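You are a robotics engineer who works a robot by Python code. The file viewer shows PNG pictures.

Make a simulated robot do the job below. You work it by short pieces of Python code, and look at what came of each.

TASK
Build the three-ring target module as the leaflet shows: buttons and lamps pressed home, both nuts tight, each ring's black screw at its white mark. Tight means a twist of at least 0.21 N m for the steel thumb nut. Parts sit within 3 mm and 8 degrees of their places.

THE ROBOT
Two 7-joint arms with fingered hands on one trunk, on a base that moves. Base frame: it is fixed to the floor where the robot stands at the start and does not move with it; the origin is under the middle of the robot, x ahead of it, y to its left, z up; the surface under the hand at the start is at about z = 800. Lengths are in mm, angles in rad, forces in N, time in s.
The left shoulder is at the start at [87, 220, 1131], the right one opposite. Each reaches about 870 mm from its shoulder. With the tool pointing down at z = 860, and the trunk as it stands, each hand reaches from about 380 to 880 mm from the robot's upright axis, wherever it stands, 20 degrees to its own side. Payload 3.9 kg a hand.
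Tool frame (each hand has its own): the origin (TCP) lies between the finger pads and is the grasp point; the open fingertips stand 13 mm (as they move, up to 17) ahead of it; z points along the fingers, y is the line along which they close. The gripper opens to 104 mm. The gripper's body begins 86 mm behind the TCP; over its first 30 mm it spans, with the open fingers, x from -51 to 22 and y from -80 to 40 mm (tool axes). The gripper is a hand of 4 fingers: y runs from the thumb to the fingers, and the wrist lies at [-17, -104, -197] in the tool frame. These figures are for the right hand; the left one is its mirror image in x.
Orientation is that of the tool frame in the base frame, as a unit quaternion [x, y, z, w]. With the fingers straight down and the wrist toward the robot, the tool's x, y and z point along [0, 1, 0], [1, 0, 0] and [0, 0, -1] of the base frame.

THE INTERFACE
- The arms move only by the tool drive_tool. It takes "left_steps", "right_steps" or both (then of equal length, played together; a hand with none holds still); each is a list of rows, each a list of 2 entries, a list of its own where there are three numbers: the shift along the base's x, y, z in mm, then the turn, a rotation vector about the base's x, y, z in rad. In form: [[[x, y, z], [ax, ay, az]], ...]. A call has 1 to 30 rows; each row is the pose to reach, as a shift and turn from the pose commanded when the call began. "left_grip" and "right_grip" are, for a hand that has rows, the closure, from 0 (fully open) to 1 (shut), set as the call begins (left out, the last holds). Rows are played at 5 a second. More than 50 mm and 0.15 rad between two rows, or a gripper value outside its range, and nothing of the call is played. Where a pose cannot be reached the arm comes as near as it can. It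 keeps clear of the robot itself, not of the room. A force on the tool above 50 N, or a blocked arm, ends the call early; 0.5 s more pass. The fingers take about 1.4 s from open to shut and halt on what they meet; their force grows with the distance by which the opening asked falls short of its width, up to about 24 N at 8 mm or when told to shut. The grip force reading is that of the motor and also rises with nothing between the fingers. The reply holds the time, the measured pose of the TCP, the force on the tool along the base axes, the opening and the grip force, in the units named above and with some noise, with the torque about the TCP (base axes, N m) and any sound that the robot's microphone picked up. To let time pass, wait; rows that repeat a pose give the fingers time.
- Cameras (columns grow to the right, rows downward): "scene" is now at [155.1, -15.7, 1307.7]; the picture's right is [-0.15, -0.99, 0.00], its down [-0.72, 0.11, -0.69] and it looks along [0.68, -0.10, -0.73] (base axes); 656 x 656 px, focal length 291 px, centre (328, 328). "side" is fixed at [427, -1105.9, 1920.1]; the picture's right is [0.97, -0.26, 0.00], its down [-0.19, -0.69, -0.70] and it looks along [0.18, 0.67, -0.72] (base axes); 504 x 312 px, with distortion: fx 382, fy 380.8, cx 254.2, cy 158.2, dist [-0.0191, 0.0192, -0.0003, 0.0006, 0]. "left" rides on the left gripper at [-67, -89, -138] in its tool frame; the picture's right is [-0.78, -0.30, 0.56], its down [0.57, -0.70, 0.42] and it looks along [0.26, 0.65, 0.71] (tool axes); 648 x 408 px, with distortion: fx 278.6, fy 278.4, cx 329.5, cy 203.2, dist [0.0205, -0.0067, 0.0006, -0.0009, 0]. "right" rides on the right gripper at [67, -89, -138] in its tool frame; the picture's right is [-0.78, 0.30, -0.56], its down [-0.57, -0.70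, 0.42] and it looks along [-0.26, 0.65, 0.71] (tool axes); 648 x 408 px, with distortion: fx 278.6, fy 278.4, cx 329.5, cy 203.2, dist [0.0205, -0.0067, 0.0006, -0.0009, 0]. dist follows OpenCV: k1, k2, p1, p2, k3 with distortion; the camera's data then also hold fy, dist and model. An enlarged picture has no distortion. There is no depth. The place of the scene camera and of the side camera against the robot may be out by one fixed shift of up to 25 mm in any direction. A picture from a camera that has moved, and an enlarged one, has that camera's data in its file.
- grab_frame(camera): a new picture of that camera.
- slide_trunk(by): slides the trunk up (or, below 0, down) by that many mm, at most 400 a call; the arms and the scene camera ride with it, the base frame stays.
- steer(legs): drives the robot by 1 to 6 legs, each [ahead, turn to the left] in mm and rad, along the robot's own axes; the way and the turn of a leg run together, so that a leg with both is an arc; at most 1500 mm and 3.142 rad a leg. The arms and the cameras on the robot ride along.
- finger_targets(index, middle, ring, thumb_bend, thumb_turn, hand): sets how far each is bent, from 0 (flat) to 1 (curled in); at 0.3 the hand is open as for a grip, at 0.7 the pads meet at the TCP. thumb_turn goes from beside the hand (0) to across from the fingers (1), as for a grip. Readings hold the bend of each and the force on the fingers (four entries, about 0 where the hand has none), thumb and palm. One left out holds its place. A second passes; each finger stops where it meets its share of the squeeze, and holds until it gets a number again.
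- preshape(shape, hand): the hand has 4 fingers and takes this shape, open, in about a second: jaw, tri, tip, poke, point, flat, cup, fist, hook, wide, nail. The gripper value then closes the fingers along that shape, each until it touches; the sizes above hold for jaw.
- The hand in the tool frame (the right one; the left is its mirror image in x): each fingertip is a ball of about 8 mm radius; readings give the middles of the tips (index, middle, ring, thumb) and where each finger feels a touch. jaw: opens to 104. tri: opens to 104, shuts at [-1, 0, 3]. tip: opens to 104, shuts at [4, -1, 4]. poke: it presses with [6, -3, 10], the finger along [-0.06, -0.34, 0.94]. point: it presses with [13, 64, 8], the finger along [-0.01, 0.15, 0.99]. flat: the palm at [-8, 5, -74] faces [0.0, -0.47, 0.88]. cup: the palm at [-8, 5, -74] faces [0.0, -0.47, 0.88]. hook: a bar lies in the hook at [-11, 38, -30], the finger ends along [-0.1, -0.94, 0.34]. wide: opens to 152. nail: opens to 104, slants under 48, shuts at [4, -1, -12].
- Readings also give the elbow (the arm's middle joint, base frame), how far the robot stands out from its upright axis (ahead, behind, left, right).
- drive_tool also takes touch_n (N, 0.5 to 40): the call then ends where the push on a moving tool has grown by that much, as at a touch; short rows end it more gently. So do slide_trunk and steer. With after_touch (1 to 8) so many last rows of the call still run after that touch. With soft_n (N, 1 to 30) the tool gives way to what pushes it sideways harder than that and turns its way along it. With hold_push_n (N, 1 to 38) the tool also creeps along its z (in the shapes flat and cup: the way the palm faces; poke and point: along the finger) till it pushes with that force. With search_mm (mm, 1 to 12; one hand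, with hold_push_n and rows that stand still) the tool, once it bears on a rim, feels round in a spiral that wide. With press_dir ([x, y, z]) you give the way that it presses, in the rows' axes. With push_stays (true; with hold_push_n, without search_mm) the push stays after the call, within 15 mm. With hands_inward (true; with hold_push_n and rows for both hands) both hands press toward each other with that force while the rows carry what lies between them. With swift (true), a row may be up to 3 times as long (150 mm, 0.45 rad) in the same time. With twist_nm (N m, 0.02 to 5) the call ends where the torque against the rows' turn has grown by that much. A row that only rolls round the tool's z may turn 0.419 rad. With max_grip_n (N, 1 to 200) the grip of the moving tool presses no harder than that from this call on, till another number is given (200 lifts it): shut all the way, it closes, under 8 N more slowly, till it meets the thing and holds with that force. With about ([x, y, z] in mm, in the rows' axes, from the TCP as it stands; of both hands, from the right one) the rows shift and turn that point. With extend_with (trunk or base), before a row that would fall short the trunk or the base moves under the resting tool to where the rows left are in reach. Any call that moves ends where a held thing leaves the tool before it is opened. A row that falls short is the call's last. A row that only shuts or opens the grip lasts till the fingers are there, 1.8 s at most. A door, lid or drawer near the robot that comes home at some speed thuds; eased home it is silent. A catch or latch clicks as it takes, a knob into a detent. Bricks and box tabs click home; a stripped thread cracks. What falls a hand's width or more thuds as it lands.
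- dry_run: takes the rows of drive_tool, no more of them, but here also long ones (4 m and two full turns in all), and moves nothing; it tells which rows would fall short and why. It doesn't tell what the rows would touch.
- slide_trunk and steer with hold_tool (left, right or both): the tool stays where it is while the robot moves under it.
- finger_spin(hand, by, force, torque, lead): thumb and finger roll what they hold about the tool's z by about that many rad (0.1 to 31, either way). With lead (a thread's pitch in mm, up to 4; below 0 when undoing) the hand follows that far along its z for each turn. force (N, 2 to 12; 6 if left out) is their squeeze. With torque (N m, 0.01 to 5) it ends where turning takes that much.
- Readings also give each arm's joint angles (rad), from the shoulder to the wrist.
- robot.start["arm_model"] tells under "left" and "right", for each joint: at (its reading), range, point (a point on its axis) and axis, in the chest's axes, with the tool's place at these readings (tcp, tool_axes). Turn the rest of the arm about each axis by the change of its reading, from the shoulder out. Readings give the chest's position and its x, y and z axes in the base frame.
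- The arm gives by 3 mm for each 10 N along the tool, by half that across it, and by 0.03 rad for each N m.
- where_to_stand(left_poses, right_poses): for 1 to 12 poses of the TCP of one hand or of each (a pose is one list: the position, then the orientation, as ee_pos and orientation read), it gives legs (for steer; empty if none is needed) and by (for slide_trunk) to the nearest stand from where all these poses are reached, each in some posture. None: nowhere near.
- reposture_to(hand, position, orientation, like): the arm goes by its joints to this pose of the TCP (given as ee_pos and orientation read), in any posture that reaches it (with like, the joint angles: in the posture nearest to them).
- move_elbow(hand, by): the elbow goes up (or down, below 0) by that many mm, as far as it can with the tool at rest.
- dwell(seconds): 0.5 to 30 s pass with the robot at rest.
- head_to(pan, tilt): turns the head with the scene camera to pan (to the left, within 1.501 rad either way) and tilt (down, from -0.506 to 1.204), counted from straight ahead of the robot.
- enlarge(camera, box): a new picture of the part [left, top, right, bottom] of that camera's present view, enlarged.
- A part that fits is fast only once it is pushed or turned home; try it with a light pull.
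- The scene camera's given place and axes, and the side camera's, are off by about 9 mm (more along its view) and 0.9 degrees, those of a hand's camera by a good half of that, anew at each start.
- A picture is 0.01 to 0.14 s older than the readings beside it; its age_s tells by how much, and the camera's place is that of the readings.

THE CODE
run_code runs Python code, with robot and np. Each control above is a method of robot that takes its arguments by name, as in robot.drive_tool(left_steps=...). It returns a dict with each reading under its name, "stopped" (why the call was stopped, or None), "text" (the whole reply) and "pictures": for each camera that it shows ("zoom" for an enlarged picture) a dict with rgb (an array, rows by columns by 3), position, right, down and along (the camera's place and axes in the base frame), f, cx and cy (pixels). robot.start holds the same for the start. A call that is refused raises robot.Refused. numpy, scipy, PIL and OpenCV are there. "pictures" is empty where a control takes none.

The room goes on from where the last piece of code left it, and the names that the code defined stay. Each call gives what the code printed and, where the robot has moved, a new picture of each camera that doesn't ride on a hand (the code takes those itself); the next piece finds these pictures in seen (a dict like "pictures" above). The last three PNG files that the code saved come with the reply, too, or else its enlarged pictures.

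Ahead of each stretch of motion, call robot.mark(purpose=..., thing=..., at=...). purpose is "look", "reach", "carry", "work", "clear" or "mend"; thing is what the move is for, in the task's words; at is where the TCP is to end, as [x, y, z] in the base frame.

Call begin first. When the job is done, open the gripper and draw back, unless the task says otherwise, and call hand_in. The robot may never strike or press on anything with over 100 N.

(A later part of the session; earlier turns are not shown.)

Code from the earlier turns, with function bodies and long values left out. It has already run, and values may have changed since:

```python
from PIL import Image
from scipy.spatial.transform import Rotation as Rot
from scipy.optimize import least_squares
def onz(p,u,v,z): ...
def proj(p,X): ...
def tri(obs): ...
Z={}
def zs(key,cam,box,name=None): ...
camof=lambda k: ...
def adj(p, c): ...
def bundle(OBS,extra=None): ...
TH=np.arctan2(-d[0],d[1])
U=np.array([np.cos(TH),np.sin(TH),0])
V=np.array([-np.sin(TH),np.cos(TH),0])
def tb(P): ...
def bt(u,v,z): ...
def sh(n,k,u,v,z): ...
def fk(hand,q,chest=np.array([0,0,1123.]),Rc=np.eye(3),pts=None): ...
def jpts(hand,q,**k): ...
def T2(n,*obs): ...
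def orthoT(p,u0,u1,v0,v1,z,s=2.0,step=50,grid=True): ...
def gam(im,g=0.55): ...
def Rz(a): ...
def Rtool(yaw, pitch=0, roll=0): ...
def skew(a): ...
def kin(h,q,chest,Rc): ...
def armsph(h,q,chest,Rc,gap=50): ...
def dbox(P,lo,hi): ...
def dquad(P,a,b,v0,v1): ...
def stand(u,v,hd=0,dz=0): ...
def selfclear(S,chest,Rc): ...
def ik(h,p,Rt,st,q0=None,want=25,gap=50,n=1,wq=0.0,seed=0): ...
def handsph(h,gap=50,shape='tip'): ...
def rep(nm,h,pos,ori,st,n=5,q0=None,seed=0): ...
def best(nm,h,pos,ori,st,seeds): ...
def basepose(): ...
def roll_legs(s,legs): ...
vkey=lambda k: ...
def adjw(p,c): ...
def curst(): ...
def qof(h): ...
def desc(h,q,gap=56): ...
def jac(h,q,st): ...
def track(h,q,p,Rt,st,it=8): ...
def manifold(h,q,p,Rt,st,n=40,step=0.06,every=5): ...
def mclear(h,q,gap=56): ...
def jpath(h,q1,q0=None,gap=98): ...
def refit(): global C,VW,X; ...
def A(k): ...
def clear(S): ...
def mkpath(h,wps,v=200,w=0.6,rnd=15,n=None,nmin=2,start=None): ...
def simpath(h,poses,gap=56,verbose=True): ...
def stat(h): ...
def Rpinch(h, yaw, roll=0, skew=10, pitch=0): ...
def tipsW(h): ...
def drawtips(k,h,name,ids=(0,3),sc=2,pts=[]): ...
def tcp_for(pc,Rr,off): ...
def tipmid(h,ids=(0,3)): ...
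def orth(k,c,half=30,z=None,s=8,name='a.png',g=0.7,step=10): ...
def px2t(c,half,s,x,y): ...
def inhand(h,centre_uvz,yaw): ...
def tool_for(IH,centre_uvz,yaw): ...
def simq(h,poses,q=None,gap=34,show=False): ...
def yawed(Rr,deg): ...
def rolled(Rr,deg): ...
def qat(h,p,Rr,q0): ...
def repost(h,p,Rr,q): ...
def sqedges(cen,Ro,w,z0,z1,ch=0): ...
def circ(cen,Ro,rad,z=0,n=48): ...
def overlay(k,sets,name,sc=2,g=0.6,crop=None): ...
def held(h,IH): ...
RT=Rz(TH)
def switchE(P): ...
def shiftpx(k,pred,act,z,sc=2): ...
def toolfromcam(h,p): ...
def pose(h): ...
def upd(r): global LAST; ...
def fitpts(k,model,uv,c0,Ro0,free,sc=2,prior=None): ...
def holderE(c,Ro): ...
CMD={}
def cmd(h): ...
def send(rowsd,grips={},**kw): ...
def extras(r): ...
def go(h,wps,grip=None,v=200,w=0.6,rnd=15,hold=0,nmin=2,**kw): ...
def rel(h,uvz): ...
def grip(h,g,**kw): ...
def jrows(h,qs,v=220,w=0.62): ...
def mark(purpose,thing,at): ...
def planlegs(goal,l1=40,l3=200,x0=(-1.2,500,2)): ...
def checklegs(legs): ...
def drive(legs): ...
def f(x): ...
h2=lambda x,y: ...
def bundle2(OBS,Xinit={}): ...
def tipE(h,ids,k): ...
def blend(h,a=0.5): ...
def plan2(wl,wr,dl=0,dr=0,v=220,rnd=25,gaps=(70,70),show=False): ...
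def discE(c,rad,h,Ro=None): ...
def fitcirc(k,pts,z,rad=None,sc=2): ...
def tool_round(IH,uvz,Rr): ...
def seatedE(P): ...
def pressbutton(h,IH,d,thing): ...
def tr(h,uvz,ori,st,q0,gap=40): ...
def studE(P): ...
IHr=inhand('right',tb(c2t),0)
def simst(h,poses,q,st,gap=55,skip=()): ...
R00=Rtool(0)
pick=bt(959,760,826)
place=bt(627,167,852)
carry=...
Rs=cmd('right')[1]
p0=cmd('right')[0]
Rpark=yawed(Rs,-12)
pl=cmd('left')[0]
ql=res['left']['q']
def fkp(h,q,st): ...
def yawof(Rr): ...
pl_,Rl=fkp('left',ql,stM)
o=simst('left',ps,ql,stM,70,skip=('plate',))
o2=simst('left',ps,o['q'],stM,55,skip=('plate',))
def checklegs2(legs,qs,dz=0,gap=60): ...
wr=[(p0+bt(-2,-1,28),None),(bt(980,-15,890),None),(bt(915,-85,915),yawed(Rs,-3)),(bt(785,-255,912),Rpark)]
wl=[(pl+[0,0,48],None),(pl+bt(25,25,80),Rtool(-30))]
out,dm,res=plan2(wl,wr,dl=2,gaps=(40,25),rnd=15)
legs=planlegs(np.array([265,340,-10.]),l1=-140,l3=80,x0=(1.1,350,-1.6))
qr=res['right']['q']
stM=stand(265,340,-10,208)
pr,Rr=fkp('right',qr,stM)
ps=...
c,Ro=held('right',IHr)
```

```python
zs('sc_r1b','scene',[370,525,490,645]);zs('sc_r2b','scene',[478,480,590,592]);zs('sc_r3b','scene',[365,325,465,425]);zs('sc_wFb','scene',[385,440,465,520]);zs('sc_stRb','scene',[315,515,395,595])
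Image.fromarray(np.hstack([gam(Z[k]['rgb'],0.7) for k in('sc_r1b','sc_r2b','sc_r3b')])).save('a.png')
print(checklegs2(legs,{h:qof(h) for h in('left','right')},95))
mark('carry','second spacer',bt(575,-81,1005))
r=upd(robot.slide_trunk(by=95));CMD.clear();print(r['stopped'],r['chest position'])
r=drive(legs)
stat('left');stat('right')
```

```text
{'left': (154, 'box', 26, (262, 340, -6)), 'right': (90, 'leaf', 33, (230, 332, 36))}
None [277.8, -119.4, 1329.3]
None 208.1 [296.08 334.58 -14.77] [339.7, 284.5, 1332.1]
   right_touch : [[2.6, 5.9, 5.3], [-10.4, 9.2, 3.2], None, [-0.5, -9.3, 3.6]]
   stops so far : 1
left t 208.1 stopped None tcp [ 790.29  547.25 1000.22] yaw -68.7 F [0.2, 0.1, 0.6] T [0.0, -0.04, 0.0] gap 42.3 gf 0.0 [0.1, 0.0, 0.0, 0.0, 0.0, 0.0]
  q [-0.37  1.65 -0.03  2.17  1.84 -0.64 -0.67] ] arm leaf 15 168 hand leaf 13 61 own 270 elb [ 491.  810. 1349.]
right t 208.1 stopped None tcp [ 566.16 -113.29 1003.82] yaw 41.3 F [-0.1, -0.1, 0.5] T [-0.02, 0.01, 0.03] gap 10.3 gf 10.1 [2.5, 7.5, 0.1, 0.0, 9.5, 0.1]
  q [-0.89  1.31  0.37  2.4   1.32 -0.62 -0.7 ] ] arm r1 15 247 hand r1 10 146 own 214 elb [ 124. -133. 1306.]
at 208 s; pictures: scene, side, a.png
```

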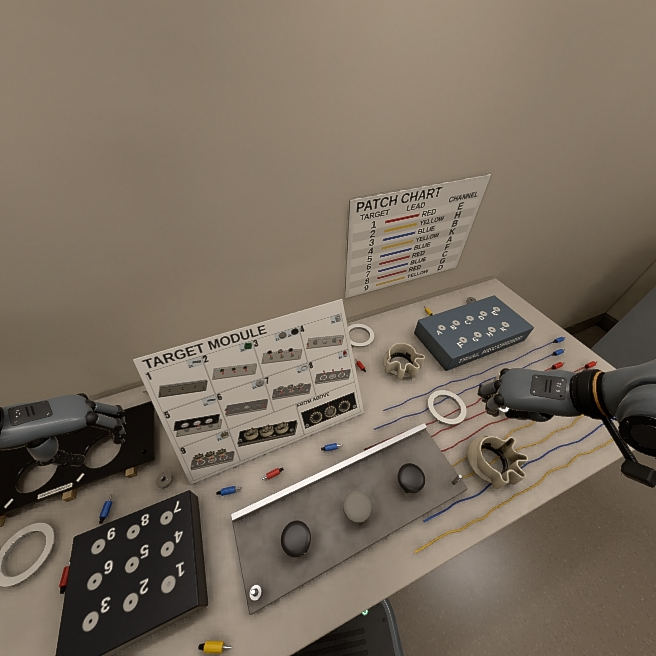

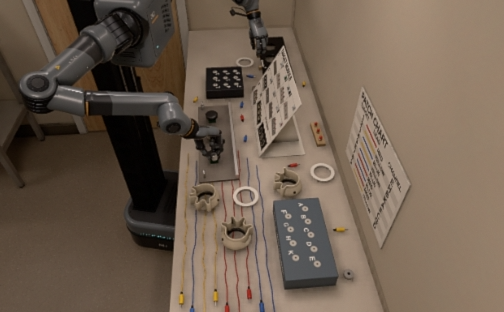

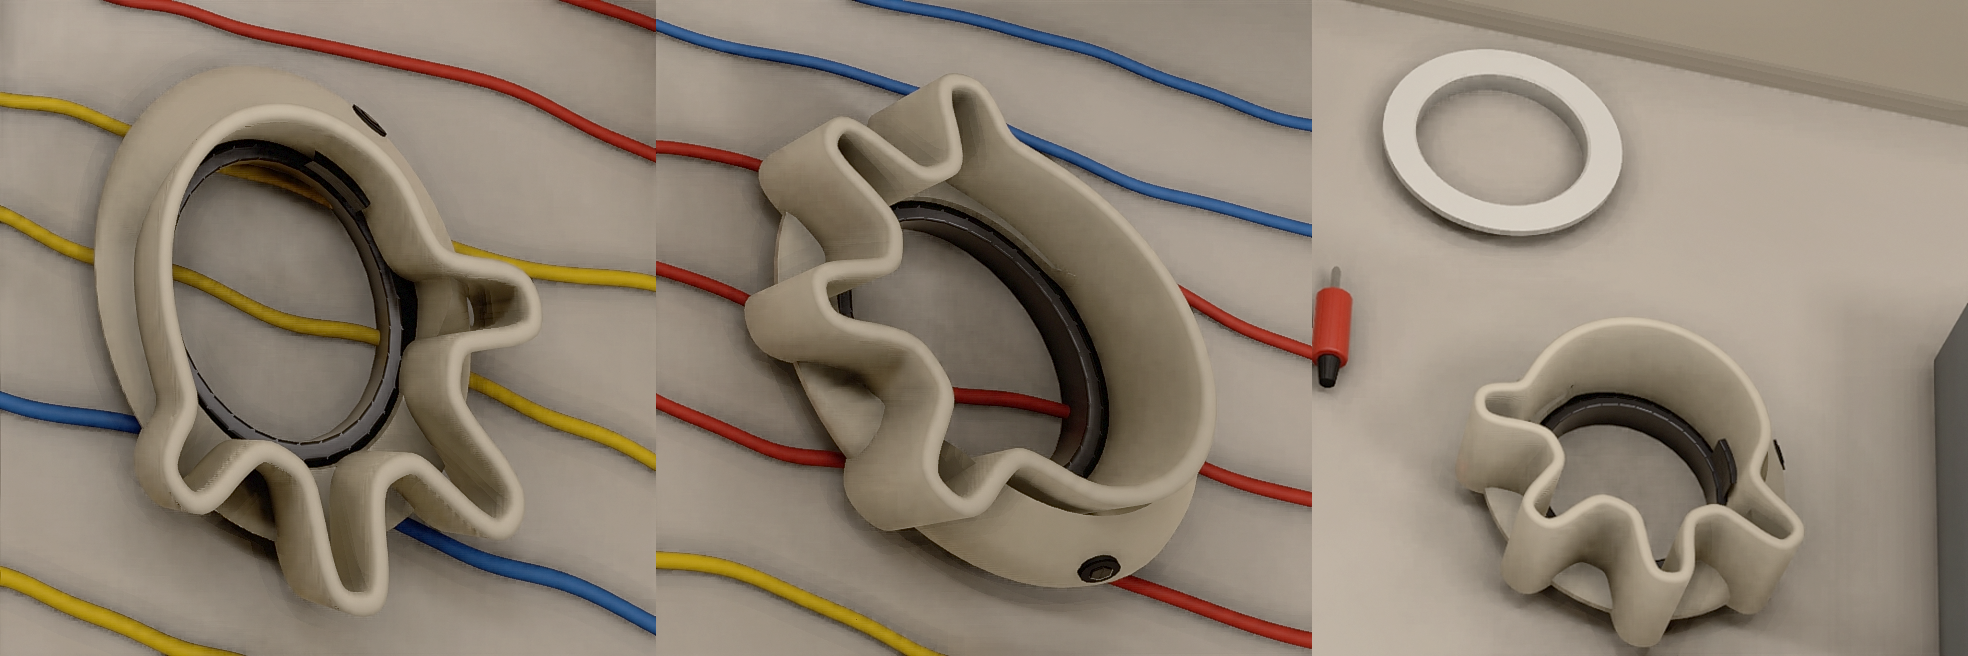

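```python
zs('r_sp2','right',[215,170,355,310]);c,Ro=held('right',IHr)
overlay('r_sp2',[discE(c,10,20,Ro)+[circ(c,Ro,4.7,0)]],'b.png')
zs('sc_plM','scene',[0,380,180,560],'a.png')
ql=qof('left');pl_,Rl=pose('left');stM=curst()
_,ps=mkpath('left',[(pick+bt(-60,-10,90),R00),(pick+[0,0,35],R00),(pick,R00)],start=(pl_,Rl));o=simst('left',ps,ql,stM,70,skip=('plate',));print(o)
_,ps=mkpath('left',carry,v=150,rnd=30,start=(pick,R00))
for dz in (0,50):
  st=(stM[0]+[0,0,dz],stM[1])
  for q in manifold('left',o['q'],pick,R00,st,n=30,every=6): print(dz,q,simst('left',ps,q,st,55,skip=('plate',)))
```

```text
{'q': array([ 0.15,  1.04, -0.52,  1.16,  0.93, -0.46,  0.37]), 'emax': 0.0, 'clear': (41, 'wall', 28), 'own': 230, 'dq': 0.2, 'marg': 0.36}
0 [ 0.55  1.28 -1.47  1.1   0.43 -0.03  1.48] {'q': array([ 0.24,  0.18, -1.35,  1.67, -0.38, -1.6 ,  1.67]), 'emax': 0.0, 'clear': (33, 'rail', 29), 'own': 29, 'dq': 0.25, 'marg': 0.15}
0 [ 0.51  1.28 -1.39  1.14  0.65 -0.08  1.22] {'q': array([ 0.21,  0.17, -1.33,  1.66, -0.4 , -1.59,  1.65]), 'emax': 0.0, 'clear': (33, 'rail', 29), 'own': 27, 'dq': 0.25, 'marg': 0.15}
0 [ 0.44  1.27 -1.24  1.16  0.82 -0.15  0.96] {'q': array([ 0.18,  0.15, -1.31,  1.65, -0.43, -1.58,  1.62]), 'emax': 0.0, 'clear': (33, 'rail', 29), 'own': 25, 'dq': 0.24, 'marg': 0.16}
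0 [ 0.34  1.23 -1.02  1.17  0.93 -0.24  0.74] {'q': array([ 0.13,  0.13, -1.27,  1.64, -0.49, -1.56,  1.57]), 'emax': 0.0, 'clear': (33, 'rail', 29), 'own': 22, 'dq': 0.21, 'marg': 0.16}
0 [ 0.23  1.15 -0.77  1.17  0.96 -0.34  0.54] {'q': array([ 0.04,  0.07, -1.2 ,  1.62, -0.58, -1.51,  1.49]), 'emax': 0.0, 'clear': (33, 'rail', 29), 'own': 16, 'dq': 0.18, 'marg': 0.17}
0 [ 0.15  1.04 -0.52  1.16  0.93 -0.46  0.37] {'q': array([-0.09, -0.01, -1.1 ,  1.6 , -0.71, -1.43,  1.39]), 'emax': 0.0, 'clear': (33, 'rail', 29), 'own': 9, 'dq': 0.14, 'marg': 0.18}
0 [ 0.11  0.9  -0.27  1.15  0.86 -0.57  0.2 ] {'q': array([-0.24, -0.12, -1.  ,  1.57, -0.86, -1.32,  1.28]), 'emax': 0.0, 'clear': (33, 'rail', 29), 'own': -11, 'dq': 0.12, 'marg': 0.18}
0 [ 0.11  0.74 -0.04  1.13  0.75 -0.68  0.03] {'q': array([-0.41, -0.26, -0.9 ,  1.54, -1.04, -1.18,  1.17]), 'emax': 0.0, 'clear': (33, 'rail', 29), 'own': -43, 'dq': 0.12, 'marg': 0.14}
0 [ 0.15  0.59  0.19  1.11  0.63 -0.78 -0.13] {'q': array([-0.57, -0.4 , -0.82,  1.52, -1.2 , -1.03,  1.09]), 'emax': 8.7, 'clear': (32, 'rail', 29), 'own': -78, 'dq': 0.12, 'marg': 0.0}
0 [ 0.22  0.45  0.42  1.09  0.49 -0.86 -0.3 ] {'q': array([-0.57, -0.4 , -0.82,  1.52, -1.2 , -1.03,  1.08]), 'emax': 11.9, 'clear': (32, 'rail', 29), 'own': -81, 'dq': 0.12, 'marg': 0.0}
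0 [ 0.32  0.33  0.65  1.07  0.35 -0.92 -0.46] {'q': array([-0.57, -0.4 , -0.82,  1.52, -1.2 , -1.03,  1.08]), 'emax': 18.1, 'clear': (32, 'rail', 29), 'own': -81, 'dq': 0.16, 'marg': 0.0}
50 [ 0.51  1.09 -1.45  0.85  0.5   0.04  1.37] {'q': array([ 0.14,  0.12, -1.29,  1.49, -0.49, -1.44,  1.66]), 'emax': 0.0, 'clear': (33, 'rail', 29), 'own': 41, 'dq': 0.18, 'marg': 0.32}
50 [ 0.51  1.1  -1.41  0.9   0.73 -0.01  1.12] {'q': array([ 0.08,  0.09, -1.24,  1.47, -0.55, -1.41,  1.62]), 'emax': 0.0, 'clear': (33, 'rail', 29), 'own': 36, 'dq': 0.18, 'marg': 0.33}
50 [ 0.48  1.1  -1.31  0.93  0.93 -0.07  0.85] {'q': array([ 0.03,  0.06, -1.2 ,  1.46, -0.6 , -1.38,  1.58]), 'emax': 0.0, 'clear': (33, 'rail', 29), 'own': 30, 'dq': 0.17, 'marg': 0.33}
50 [ 0.41  1.07 -1.12  0.95  1.06 -0.16  0.6 ] {'q': array([-0.02,  0.03, -1.15,  1.45, -0.66, -1.35,  1.53]), 'emax': 0.0, 'clear': (33, 'rail', 29), 'own': 22, 'dq': 0.16, 'marg': 0.34}
50 [ 0.32  1.01 -0.87  0.94  1.08 -0.26  0.39] {'q': array([-0.1 , -0.03, -1.08,  1.44, -0.74, -1.3 ,  1.47]), 'emax': 0.0, 'clear': (33, 'rail', 29), 'own': 11, 'dq': 0.14, 'marg': 0.34}
50 [ 0.25  0.92 -0.6   0.93  1.02 -0.36  0.22] {'q': array([-0.2 , -0.11, -0.99,  1.41, -0.87, -1.22,  1.39]), 'emax': 0.0, 'clear': (33, 'rail', 29), 'own': -8, 'dq': 0.13, 'marg': 0.29}
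50 [ 0.21  0.81 -0.34  0.91  0.93 -0.46  0.06] {'q': array([-0.34, -0.23, -0.87,  1.39, -1.02, -1.1 ,  1.3 ]), 'emax': 0.0, 'clear': (33, 'rail', 29), 'own': -34, 'dq': 0.12, 'marg': 0.17}
50 [ 0.21  0.68 -0.08  0.89  0.82 -0.56 -0.1 ] {'q': array([-0.49, -0.39, -0.74,  1.36, -1.22, -0.94,  1.21]), 'emax': 0.0, 'clear': (33, 'rail', 29), 'own': -69, 'dq': 0.13, 'marg': 0.01}
50 [ 0.24  0.56  0.17  0.87  0.68 -0.65 -0.26] {'q': array([-0.51, -0.4 , -0.73,  1.36, -1.24, -0.93,  1.2 ]), 'emax': 11.4, 'clear': (32, 'rail', 29), 'own': -77, 'dq': 0.13, 'marg': 0.0}
50 [ 0.3   0.45  0.42  0.85  0.54 -0.71 -0.41] {'q': array([-0.51, -0.4 , -0.73,  1.36, -1.24, -0.93,  1.2 ]), 'emax': 11.4, 'clear': (32, 'rail', 29), 'own': -77, 'dq': 0.13, 'marg': 0.0}
50 [ 0.39  0.36  0.68  0.82  0.38 -0.76 -0.56] {'q': array([-0.51, -0.4 , -0.73,  1.36, -1.24, -0.93,  1.2 ]), 'emax': 27.8, 'clear': (32, 'rail', 29), 'own': -77, 'dq': 0.15, 'marg': 0.0}
at 208 s; pictures: b.png, a.png
```

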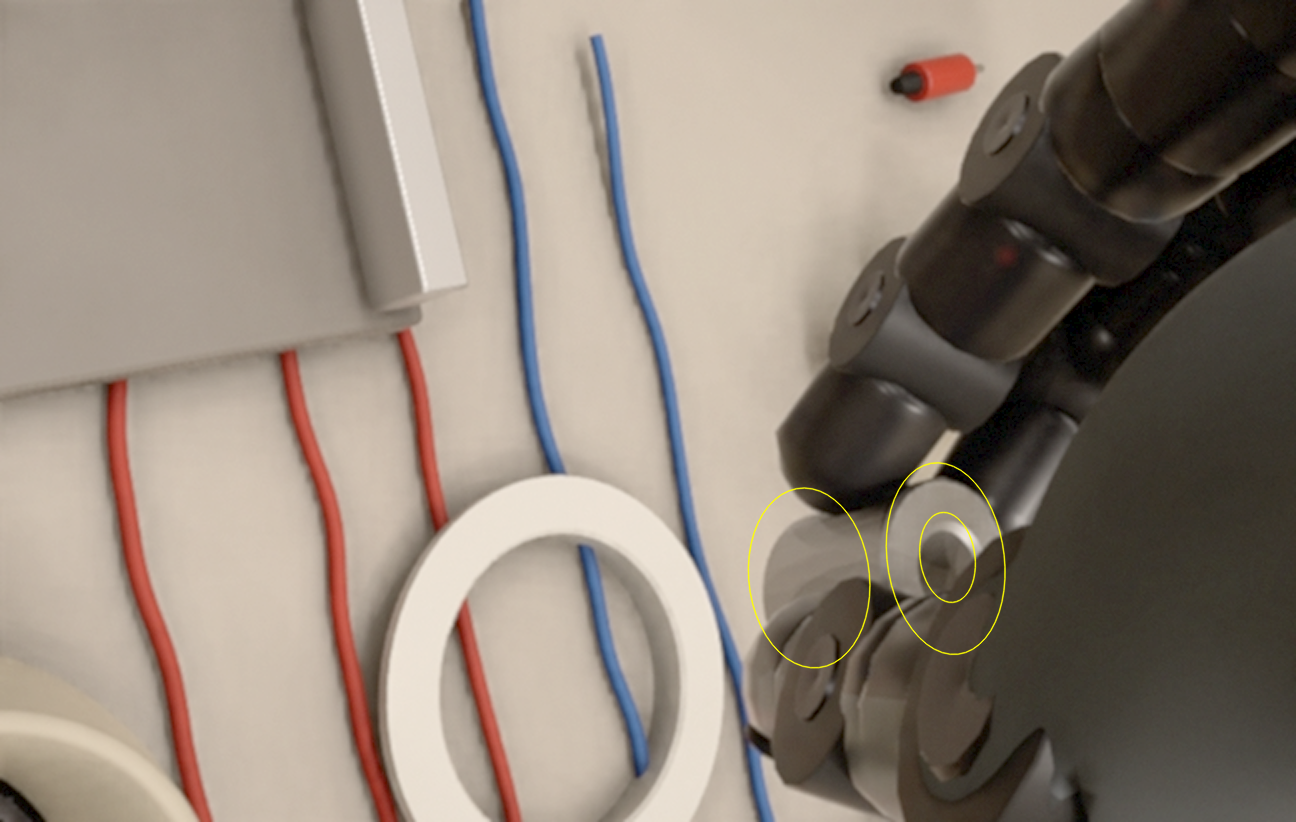

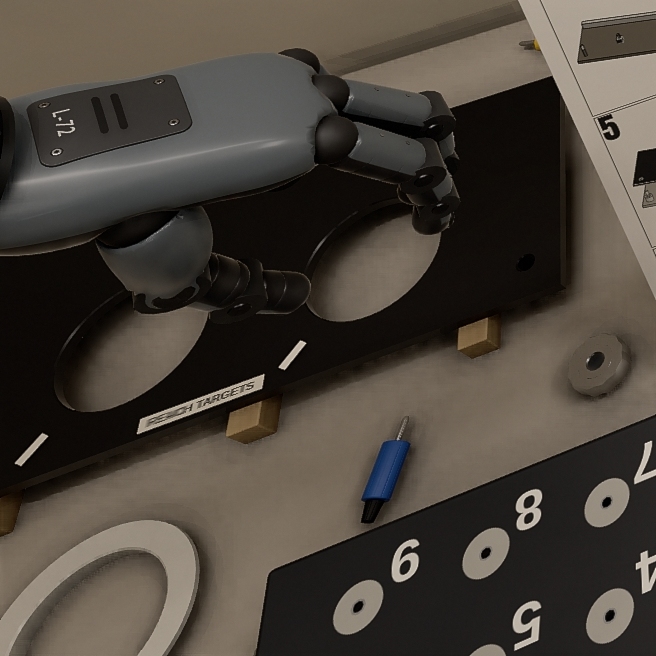

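```python
P0,R0_=cmd('left')
def rowsto(h,poses):
    P0,Rs=cmd(h);return [[[float(a) for a in p-P0],[float(a) for a in Rot.from_matrix(Rr@Rs.T).as_rotvec()]] for p,Rr in poses]
way=[(pick+bt(-60,-10,90),R00),(pick+[0,0,35],R00),(pick,R00)]+[(p,R00) for p,_ in carry]
r=robot.dry_run(left_steps=rowsto('left',way));print(r['text'][:1500])
Rg=yawed(cmd('right')[1],40-yawof(cmd('right')[1]))
r=robot.dry_run(right_steps=rowsto('right',[(tool_round(IHr,(521,-45,886),Rg),Rg),(tool_round(IHr,(521,-45,832),Rg),Rg)]));print(r['text'][:600])
```

```text
every row is in reach
left fingertips at the last pose, as now bent (base frame): [[672.0, 58.0, 849.0], [676.0, 77.0, 849.0], [643.0, 102.0, 907.0], [617.0, 75.0, 850.0]]
every row is in reach
right fingertips at the last pose, as now bent (base frame): [[511.0, -110.0, 823.0], [524.0, -123.0, 830.0], [508.0, -131.0, 900.0], [494.0, -129.0, 827.0]]
at 208 s; pictures: scene, side
```

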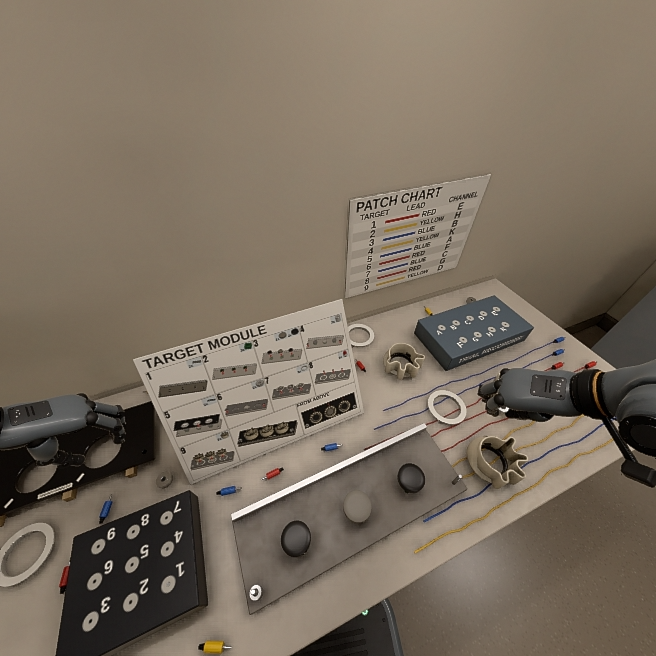

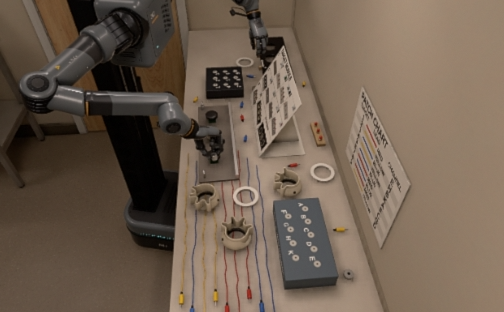

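```python
RP=Rtool(-1)
wl=[(bt(860,690,945),Rtool(-25)),(bt(945,755,885),RP),(bt(959,760,862),RP)]
pR=tool_round(IHr,(521.5,-45,886),Rg)
wr=[(pR+bt(12,-15,45),Rg),(pR,Rg)]
out,dm,res=plan2(wl,wr,gaps=(70,25),rnd=20,v=200)
if res['left']['emax']<2 and res['left']['clear']>15:
    mark('reach','top plate',wl[-1][0])
    r=upd(robot.preshape(shape='jaw',hand='left'))
    out,dm,res=plan2(wl,wr,gaps=(70,25),rnd=20,v=200)
    mark('carry','second spacer',pR)
    r=send(out,{'left':0.33})
    zs('r_st2','right',[215,170,355,310]);c,Ro=held('right',IHr);print(tb(c))
    overlay('r_st2',[discE(c,10,20,Ro)+[circ(c,Ro,4.7,0)],studE(bt(521.5,-45,856))],'b.png')
    zs('l_pl','left',[230,110,470,350]);overlay('l_pl',[[circ(bt(895,760,826.5),RT,37.5),np.array([bt(987,700,826.5),bt(985,820,826.5)])],tipE('left',(0,1,2,3),'l_pl')],'a.png',g=0.45)
    zs('sc_st2','scene',[420,440,500,520]);overlay('sc_st2',[discE(c,10,20,Ro),studE(bt(521.5,-45,856))],'c.png')
```

```text
rows 14 arms apart 545
left {'q': array([ 0.1 ,  1.12, -0.46,  1.29,  0.95, -0.51,  0.38]), 'emax': np.float64(0.0), 'clear': 41, 'own': 241, 'dq': np.float64(0.18)}
right {'q': array([-0.8 ,  1.03, -0.19,  2.33,  0.66, -0.49, -0.57]), 'emax': np.float64(0.0), 'clear': 46, 'own': 132, 'dq': np.float64(0.18)}
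rows 14 arms apart 545
left {'q': array([ 0.1 ,  1.12, -0.46,  1.29,  0.95, -0.51,  0.38]), 'emax': np.float64(0.0), 'clear': 41, 'own': 241, 'dq': np.float64(0.18)}
right {'q': array([-0.8 ,  1.04, -0.19,  2.33,  0.67, -0.49, -0.57]), 'emax': np.float64(0.0), 'clear': 46, 'own': 132, 'dq': np.float64(0.18)}
left t 213.0 stopped None tcp [958.11 760.26 861.85] yaw -1.1 F [0.3, -0.3, 0.9] T [0.0, -0.02, 0.01] gap 69.5 gf 0.1 [0.1, 0.0, 0.1, 0.1, 0.0, 0.0]
  q [ 0.09  1.12 -0.45  1.3   0.95 -0.53  0.37] rm wall 15 131 hand wall 12 44 own 241 elb [ 532.  762. 1197.]
  off cmd [-0.89  0.26 -0.15] [ 0.21  0.19 -0.11]
right t 213.0 stopped None tcp [518.79 -42.   883.4 ] yaw 40.3 F [0.0, 0.3, 0.5] T [-0.06, 0.01, 0.01] gap 11.3 gf 10.2 [1.9, 8.1, 0.1, 0.0, 9.5, 0.0]
  q [-0.81  1.03 -0.18  2.34  0.68 -0.49 -0.6 ] rm r1 15 127 hand r1 10 38 own 132 elb [  95.  -82. 1227.]
  off cmd [-0.03 -1.    1.06] [-0.18 -0.19  0.3 ]
   right_touch : [[3.1, 5.6, 4.1], [-9.8, 9.0, 2.3], None, [-2.0, -9.1, 3.4]]
   stops so far : 1
[521.47 -45.98 887.08]
at 213 s; pictures: scene, side, b.png, a.png, c.png
```

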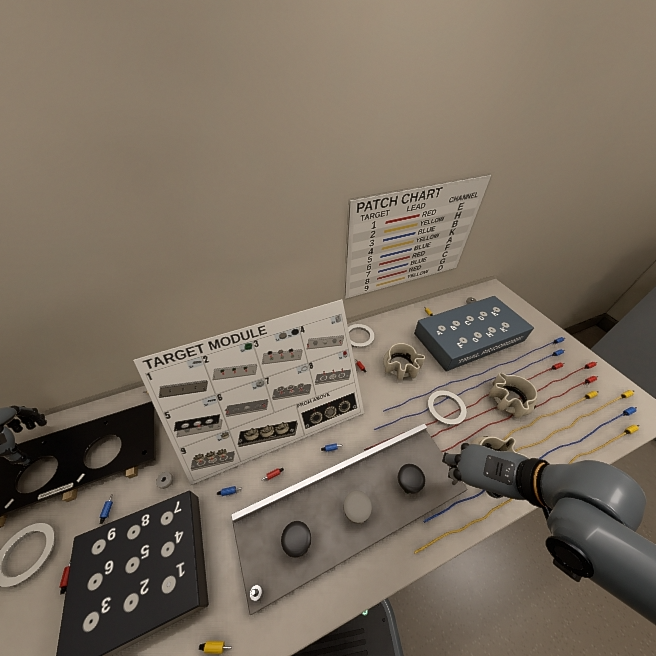

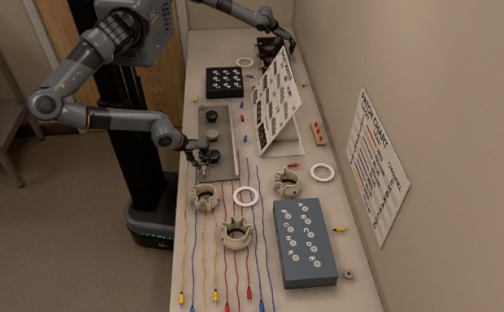

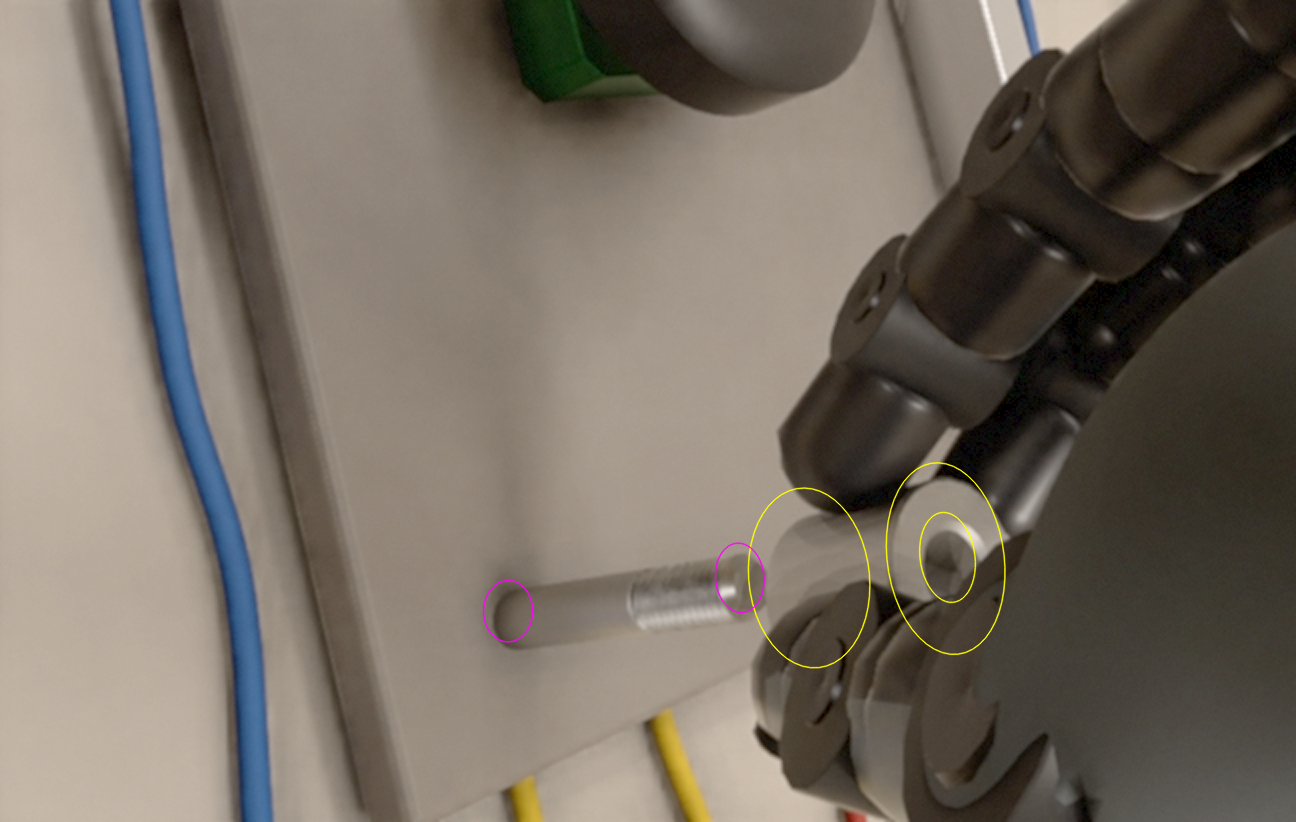

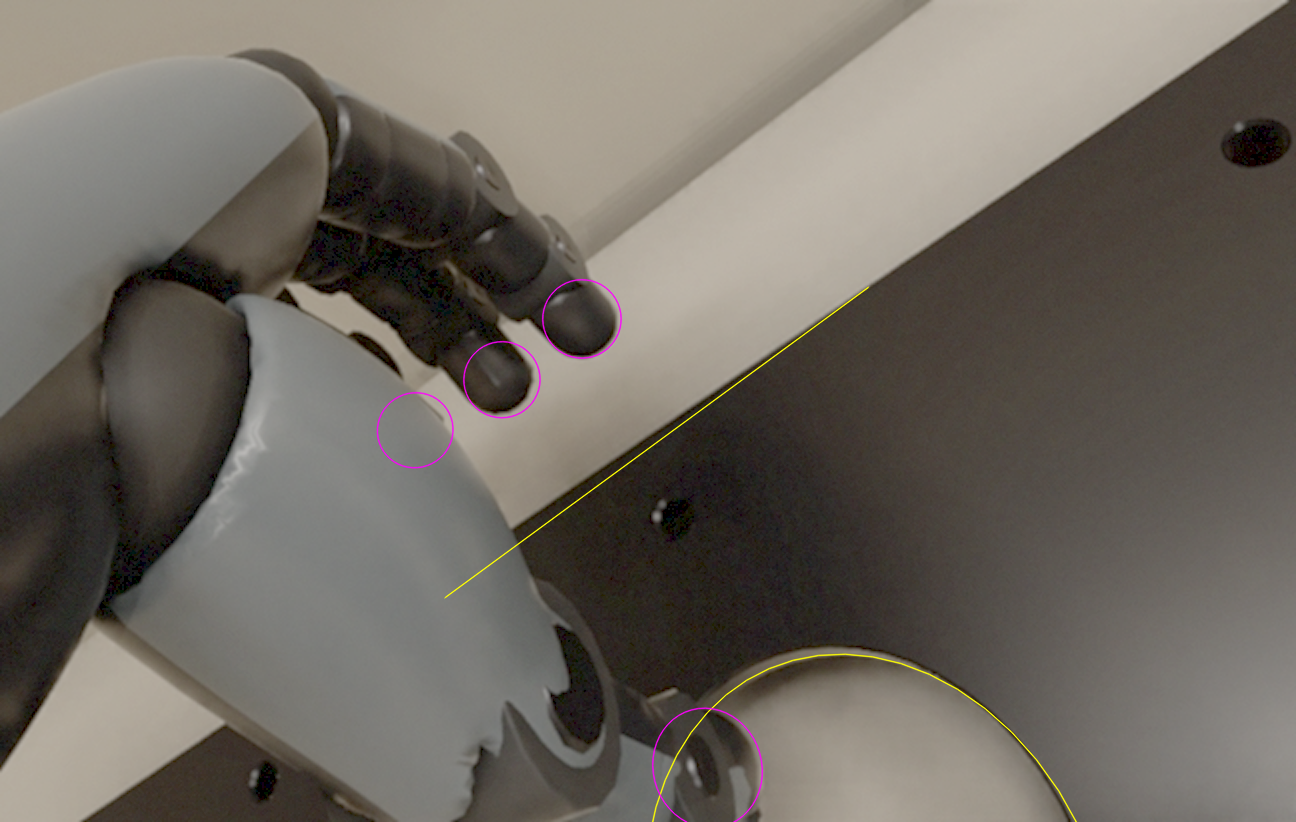

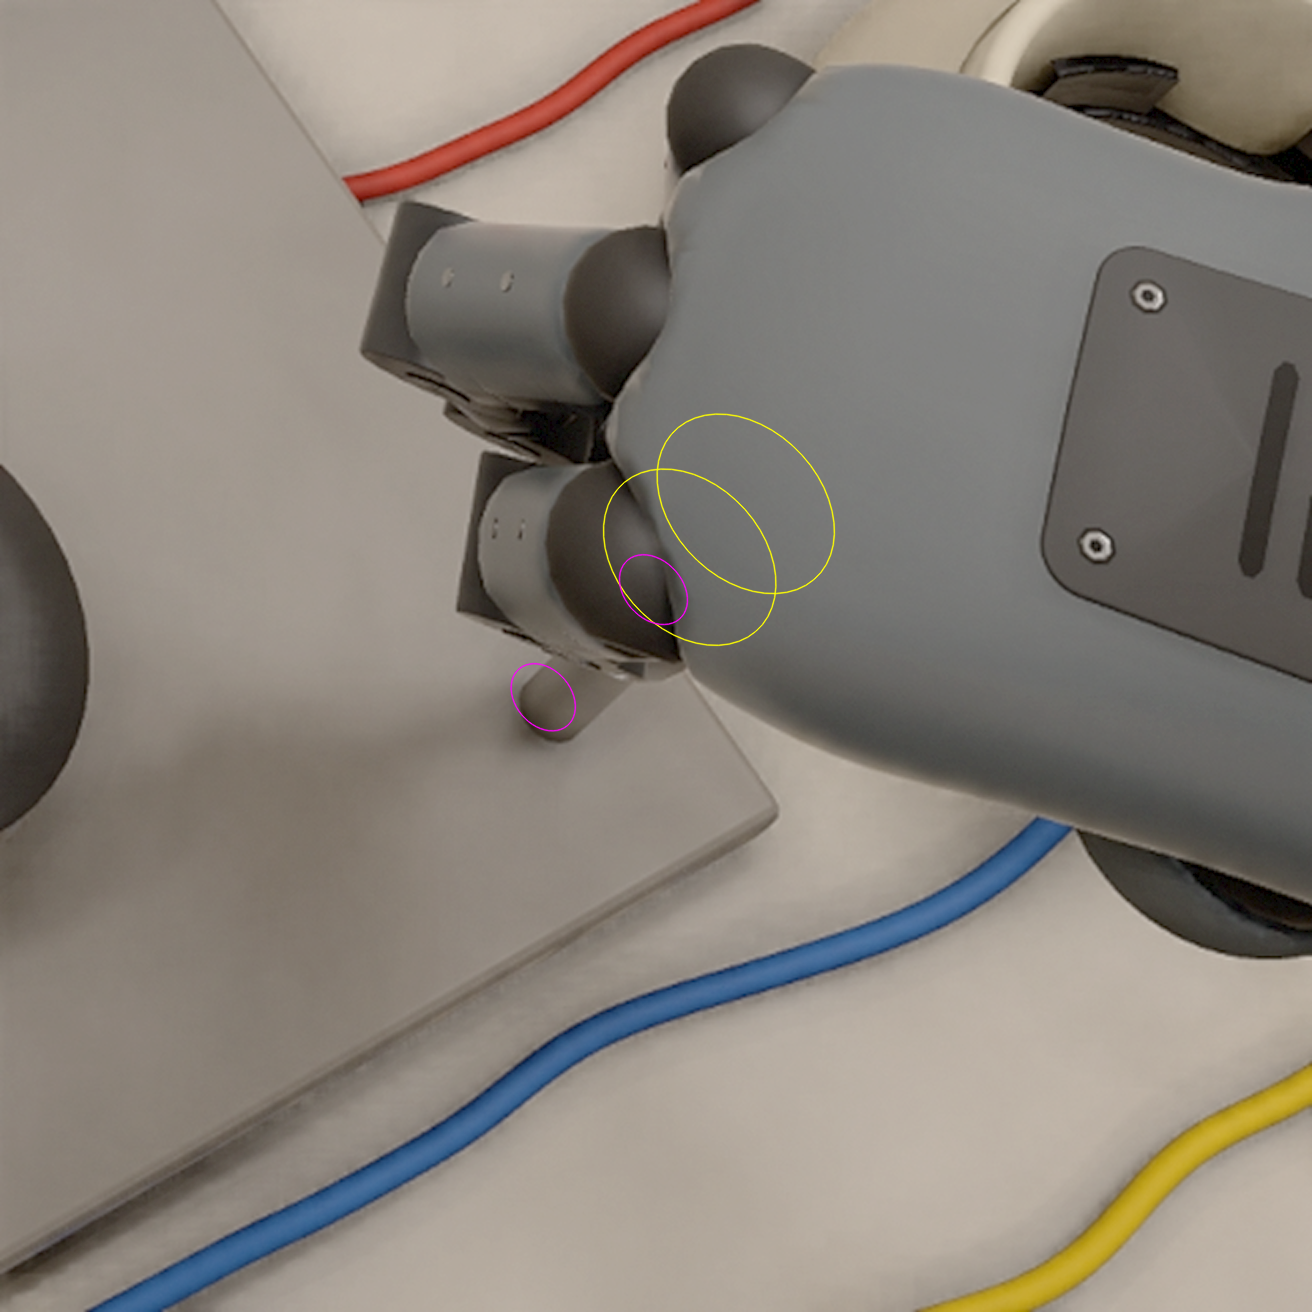

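```python
zs('r_st2z','right',[275,215,345,285])
def rot2(Ro,a,b): 
    return Rot.from_rotvec(np.radians(a)*pose('right')[1][:,1]+np.radians(b)*np.cross(pose('right')[1][:,1],[0,0,1])).as_matrix()@Ro
overlay('r_st2z',[],'a.png',g=0.6)
overlay('r_st2z',[discE(c,10,20,Ro),discE(c,10,20,rot2(Ro,8,0)),discE(c,10,20,rot2(Ro,-8,0))],'b.png')
zs('l_plw','left',[330,120,648,408]);overlay('l_plw',[[circ(bt(895,760,826.5),RT,37.5),circ(bt(895,760,818.5),RT,37.5),circ(bt(897,635.5,826.5),RT,37.5),circ(bt(851,551,826.5),RT,5)]],'c.png',g=0.45)
```

```text
at 213 s; pictures: a.png, b.png, c.png
```

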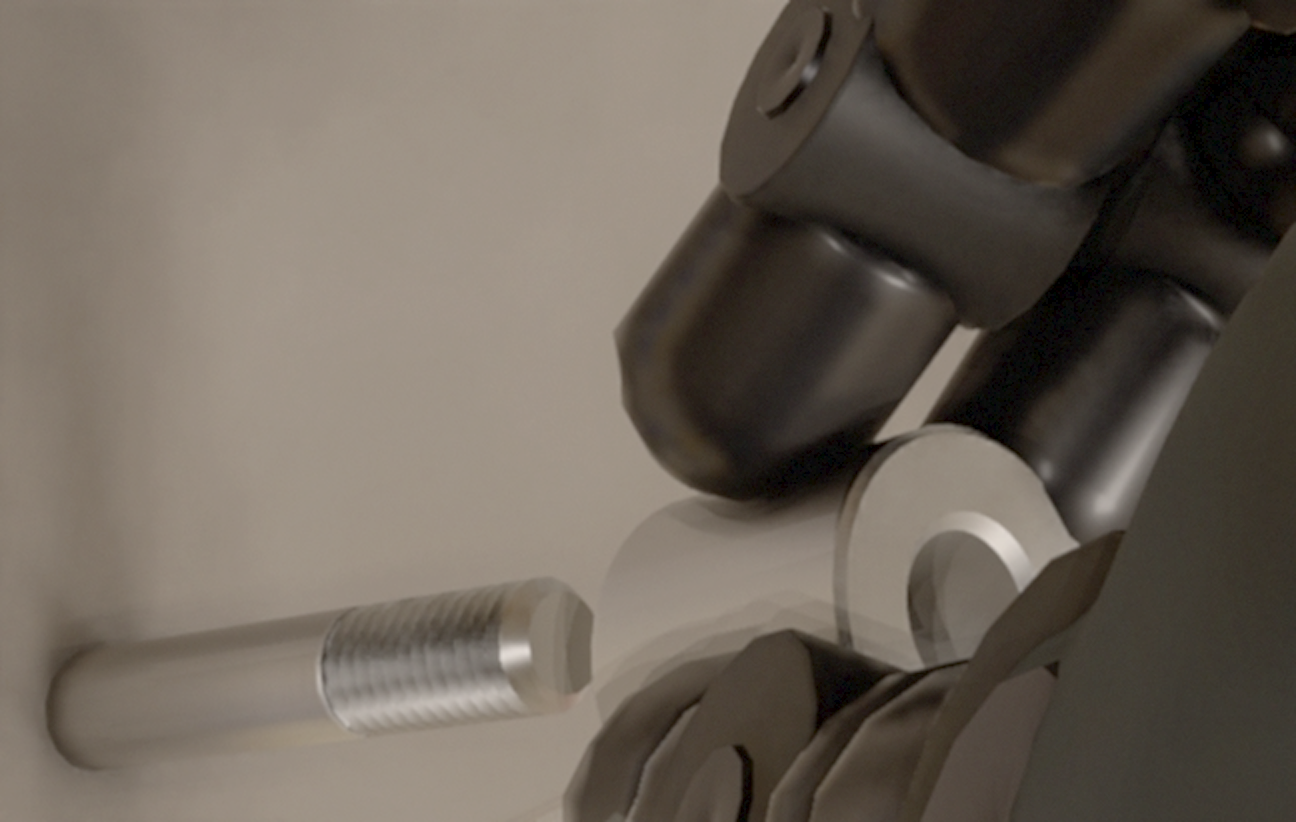

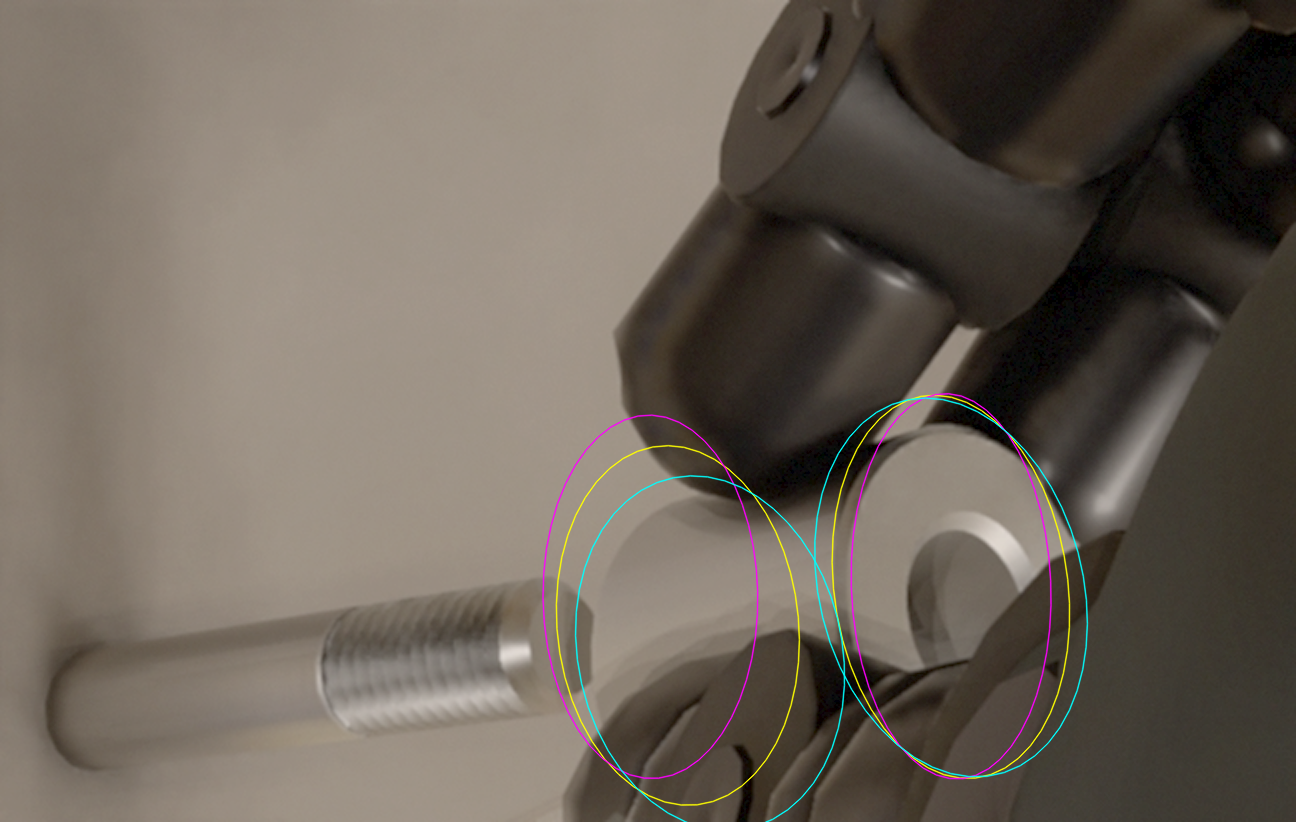

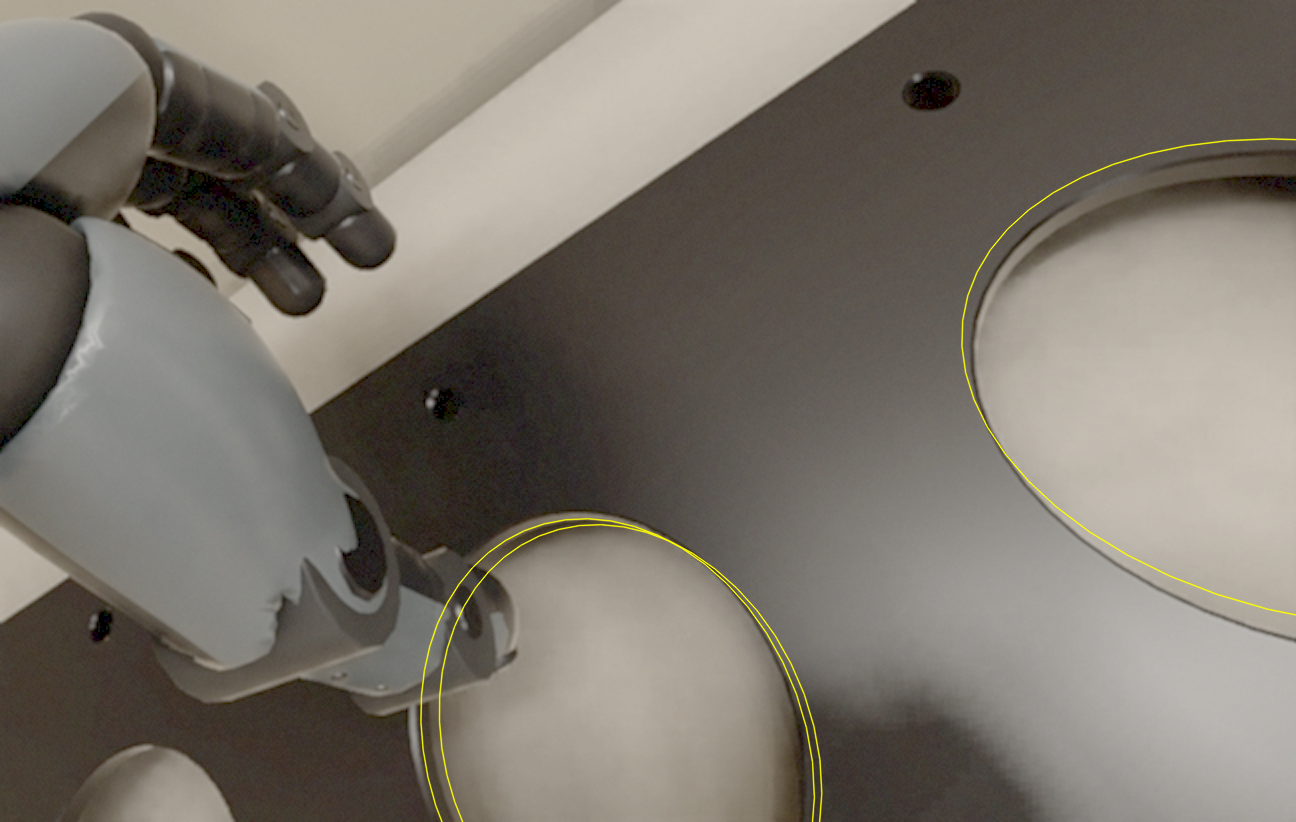

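```python
def edgefit(k,items,x0,build,sig=None,sc=2,prior=None):
    # items: list of (name, pixel pts); build(x) -> dict name -> polyline in base frame
    q=A(k)
    def f(x):
        E=build(x);r=[]
        for nm,pts in items:
            uv=(proj(q,np.atleast_2d(E[nm]))+0.5)*sc-0.5
            for P in np.array(pts,float):
                if len(uv)==1: r+=list(uv[0]-P);continue
                a=uv[:-1];d=uv[1:]-a;t=np.clip(((P-a)*d).sum(1)/(d*d).sum(1),0,1);e=P-(a+t[:,None]*d);i=np.argmin((e*e).sum(1))
                r.append(np.sign(np.cross(d[i],e[i]))*np.linalg.norm(e[i]))
        if sig is not None: r+=list((x-np.array(x0))/np.array(sig))
        return np.array(r)
    s=least_squares(f,np.array(x0,float),diff_step=None,x_scale=1.0);print('rms px %.2f'%np.sqrt(np.mean(s.fun**2)));return s.x
def bsp(x):
    R_=Rot.from_rotvec(np.radians([x[3],x[4],0])).as_matrix()@Ro;cc=c+x[:3]
    return dict(t=circ(cc,R_,10,-0.8,96),f=circ(cc,R_,9.2,0,96),b=circ(cc,R_,10,-19.2,96),h=circ(cc,R_,x[5],0,96))
items=[('t',[(837,560),(840,630),(850,495),(880,445)]),('f',[(945,425),(1000,445),(1045,490),(1075,540),(847,560)]),('b',[(598,640),(604,590),(620,550),(650,515),(690,498)]),('h',[(965,511),(907,595),(920,540),(1010,530),(1033,570)])]
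x=edgefit('r_st2z',items,[0,0,0,0,0,5.4],bsp,sig=[1,1,0.7,8,8,0.5]);print(x)
E=bsp(x);Rsp=Rot.from_rotvec(np.radians([x[3],x[4],0])).as_matrix()@Ro;csp=c+x[:3]
print('top',tb(csp),'bottom',tb(csp-20*Rsp[:,2]),'axis',tb(Rsp[:,2]))
def bst(x): P=bt(x[0],x[1],856);return dict(b=circ(P,RT,4,-44,64),t=circ(P,RT,4,x[2],64))
xs=edgefit('r_st2z',[('b',[(47,705),(56,668),(85,646),(58,750),(90,769)]),('t',[(499,650),(508,600),(530,579),(512,700)])],[521.5,-45,-2],bst,sig=[5,5,1]);print(xs)
overlay('r_st2z',[list(E.values()),list(bst(xs).values())],'b.png')
def bpl(x):
    R_=Rz(TH+np.radians(x[3]));cc=bt(x[0],x[1],x[2]);P=lambda a,b,z=0:cc+R_@[a,b,z]
    return dict(h0=circ(cc,R_,x[7],0,96),hR=circ(P(0,-x[4]),R_,x[7],0,96),hL=circ(P(0,x[4]),R_,x[7],0,96),hRb=circ(P(0,-x[4]),R_,x[7],-x[8],96),l0=P(x[5],0),lR=P(x[5],-x[4]),lL=P(x[5],x[4]),e=np.array([P(x[6],-228),P(x[6],228)]))
items=[('l0',[(441,403)]),('lR',[(931,90)]),('lL',[(101,625)]),('e',[(915,0),(310,413),(0,622),(600,215)]),('h0',[(580,512),(520,526),(410,720),(425,810),(700,556),(780,660),(811,780)]),('hR',[(973,350),(1000,270),(1250,153),(1150,172),(1020,480),(1150,583),(1290,637)]),('hL',[(150,744),(75,795),(225,800)]),('hRb',[(1270,176),(1180,186)])]
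xp=edgefit('l_plw',items,[895,760,826.5,0,124.5,70,90,37.5,8],bpl,sig=[10,10,0.5,5,1,2,3,1,3]);print(xp)
overlay('l_plw',[[np.atleast_2d(e) for e in bpl(xp).values()]],'c.png',g=0.45)
```

```text
rms px 2.85
[-0.57 -1.09  1.52 -6.25 -1.72  5.1 ]
top [521.08 -47.14 888.6 ] bottom [522.1  -49.27 868.74] axis [-0.05  0.11  0.99]
rms px 1.58
[522.66 -46.5   -1.13]
rms px 1.77
[896.14 760.86 826.78  -1.46 125.24  72.35  92.57  38.18   9.35]
at 213 s; pictures: b.png, c.png
```

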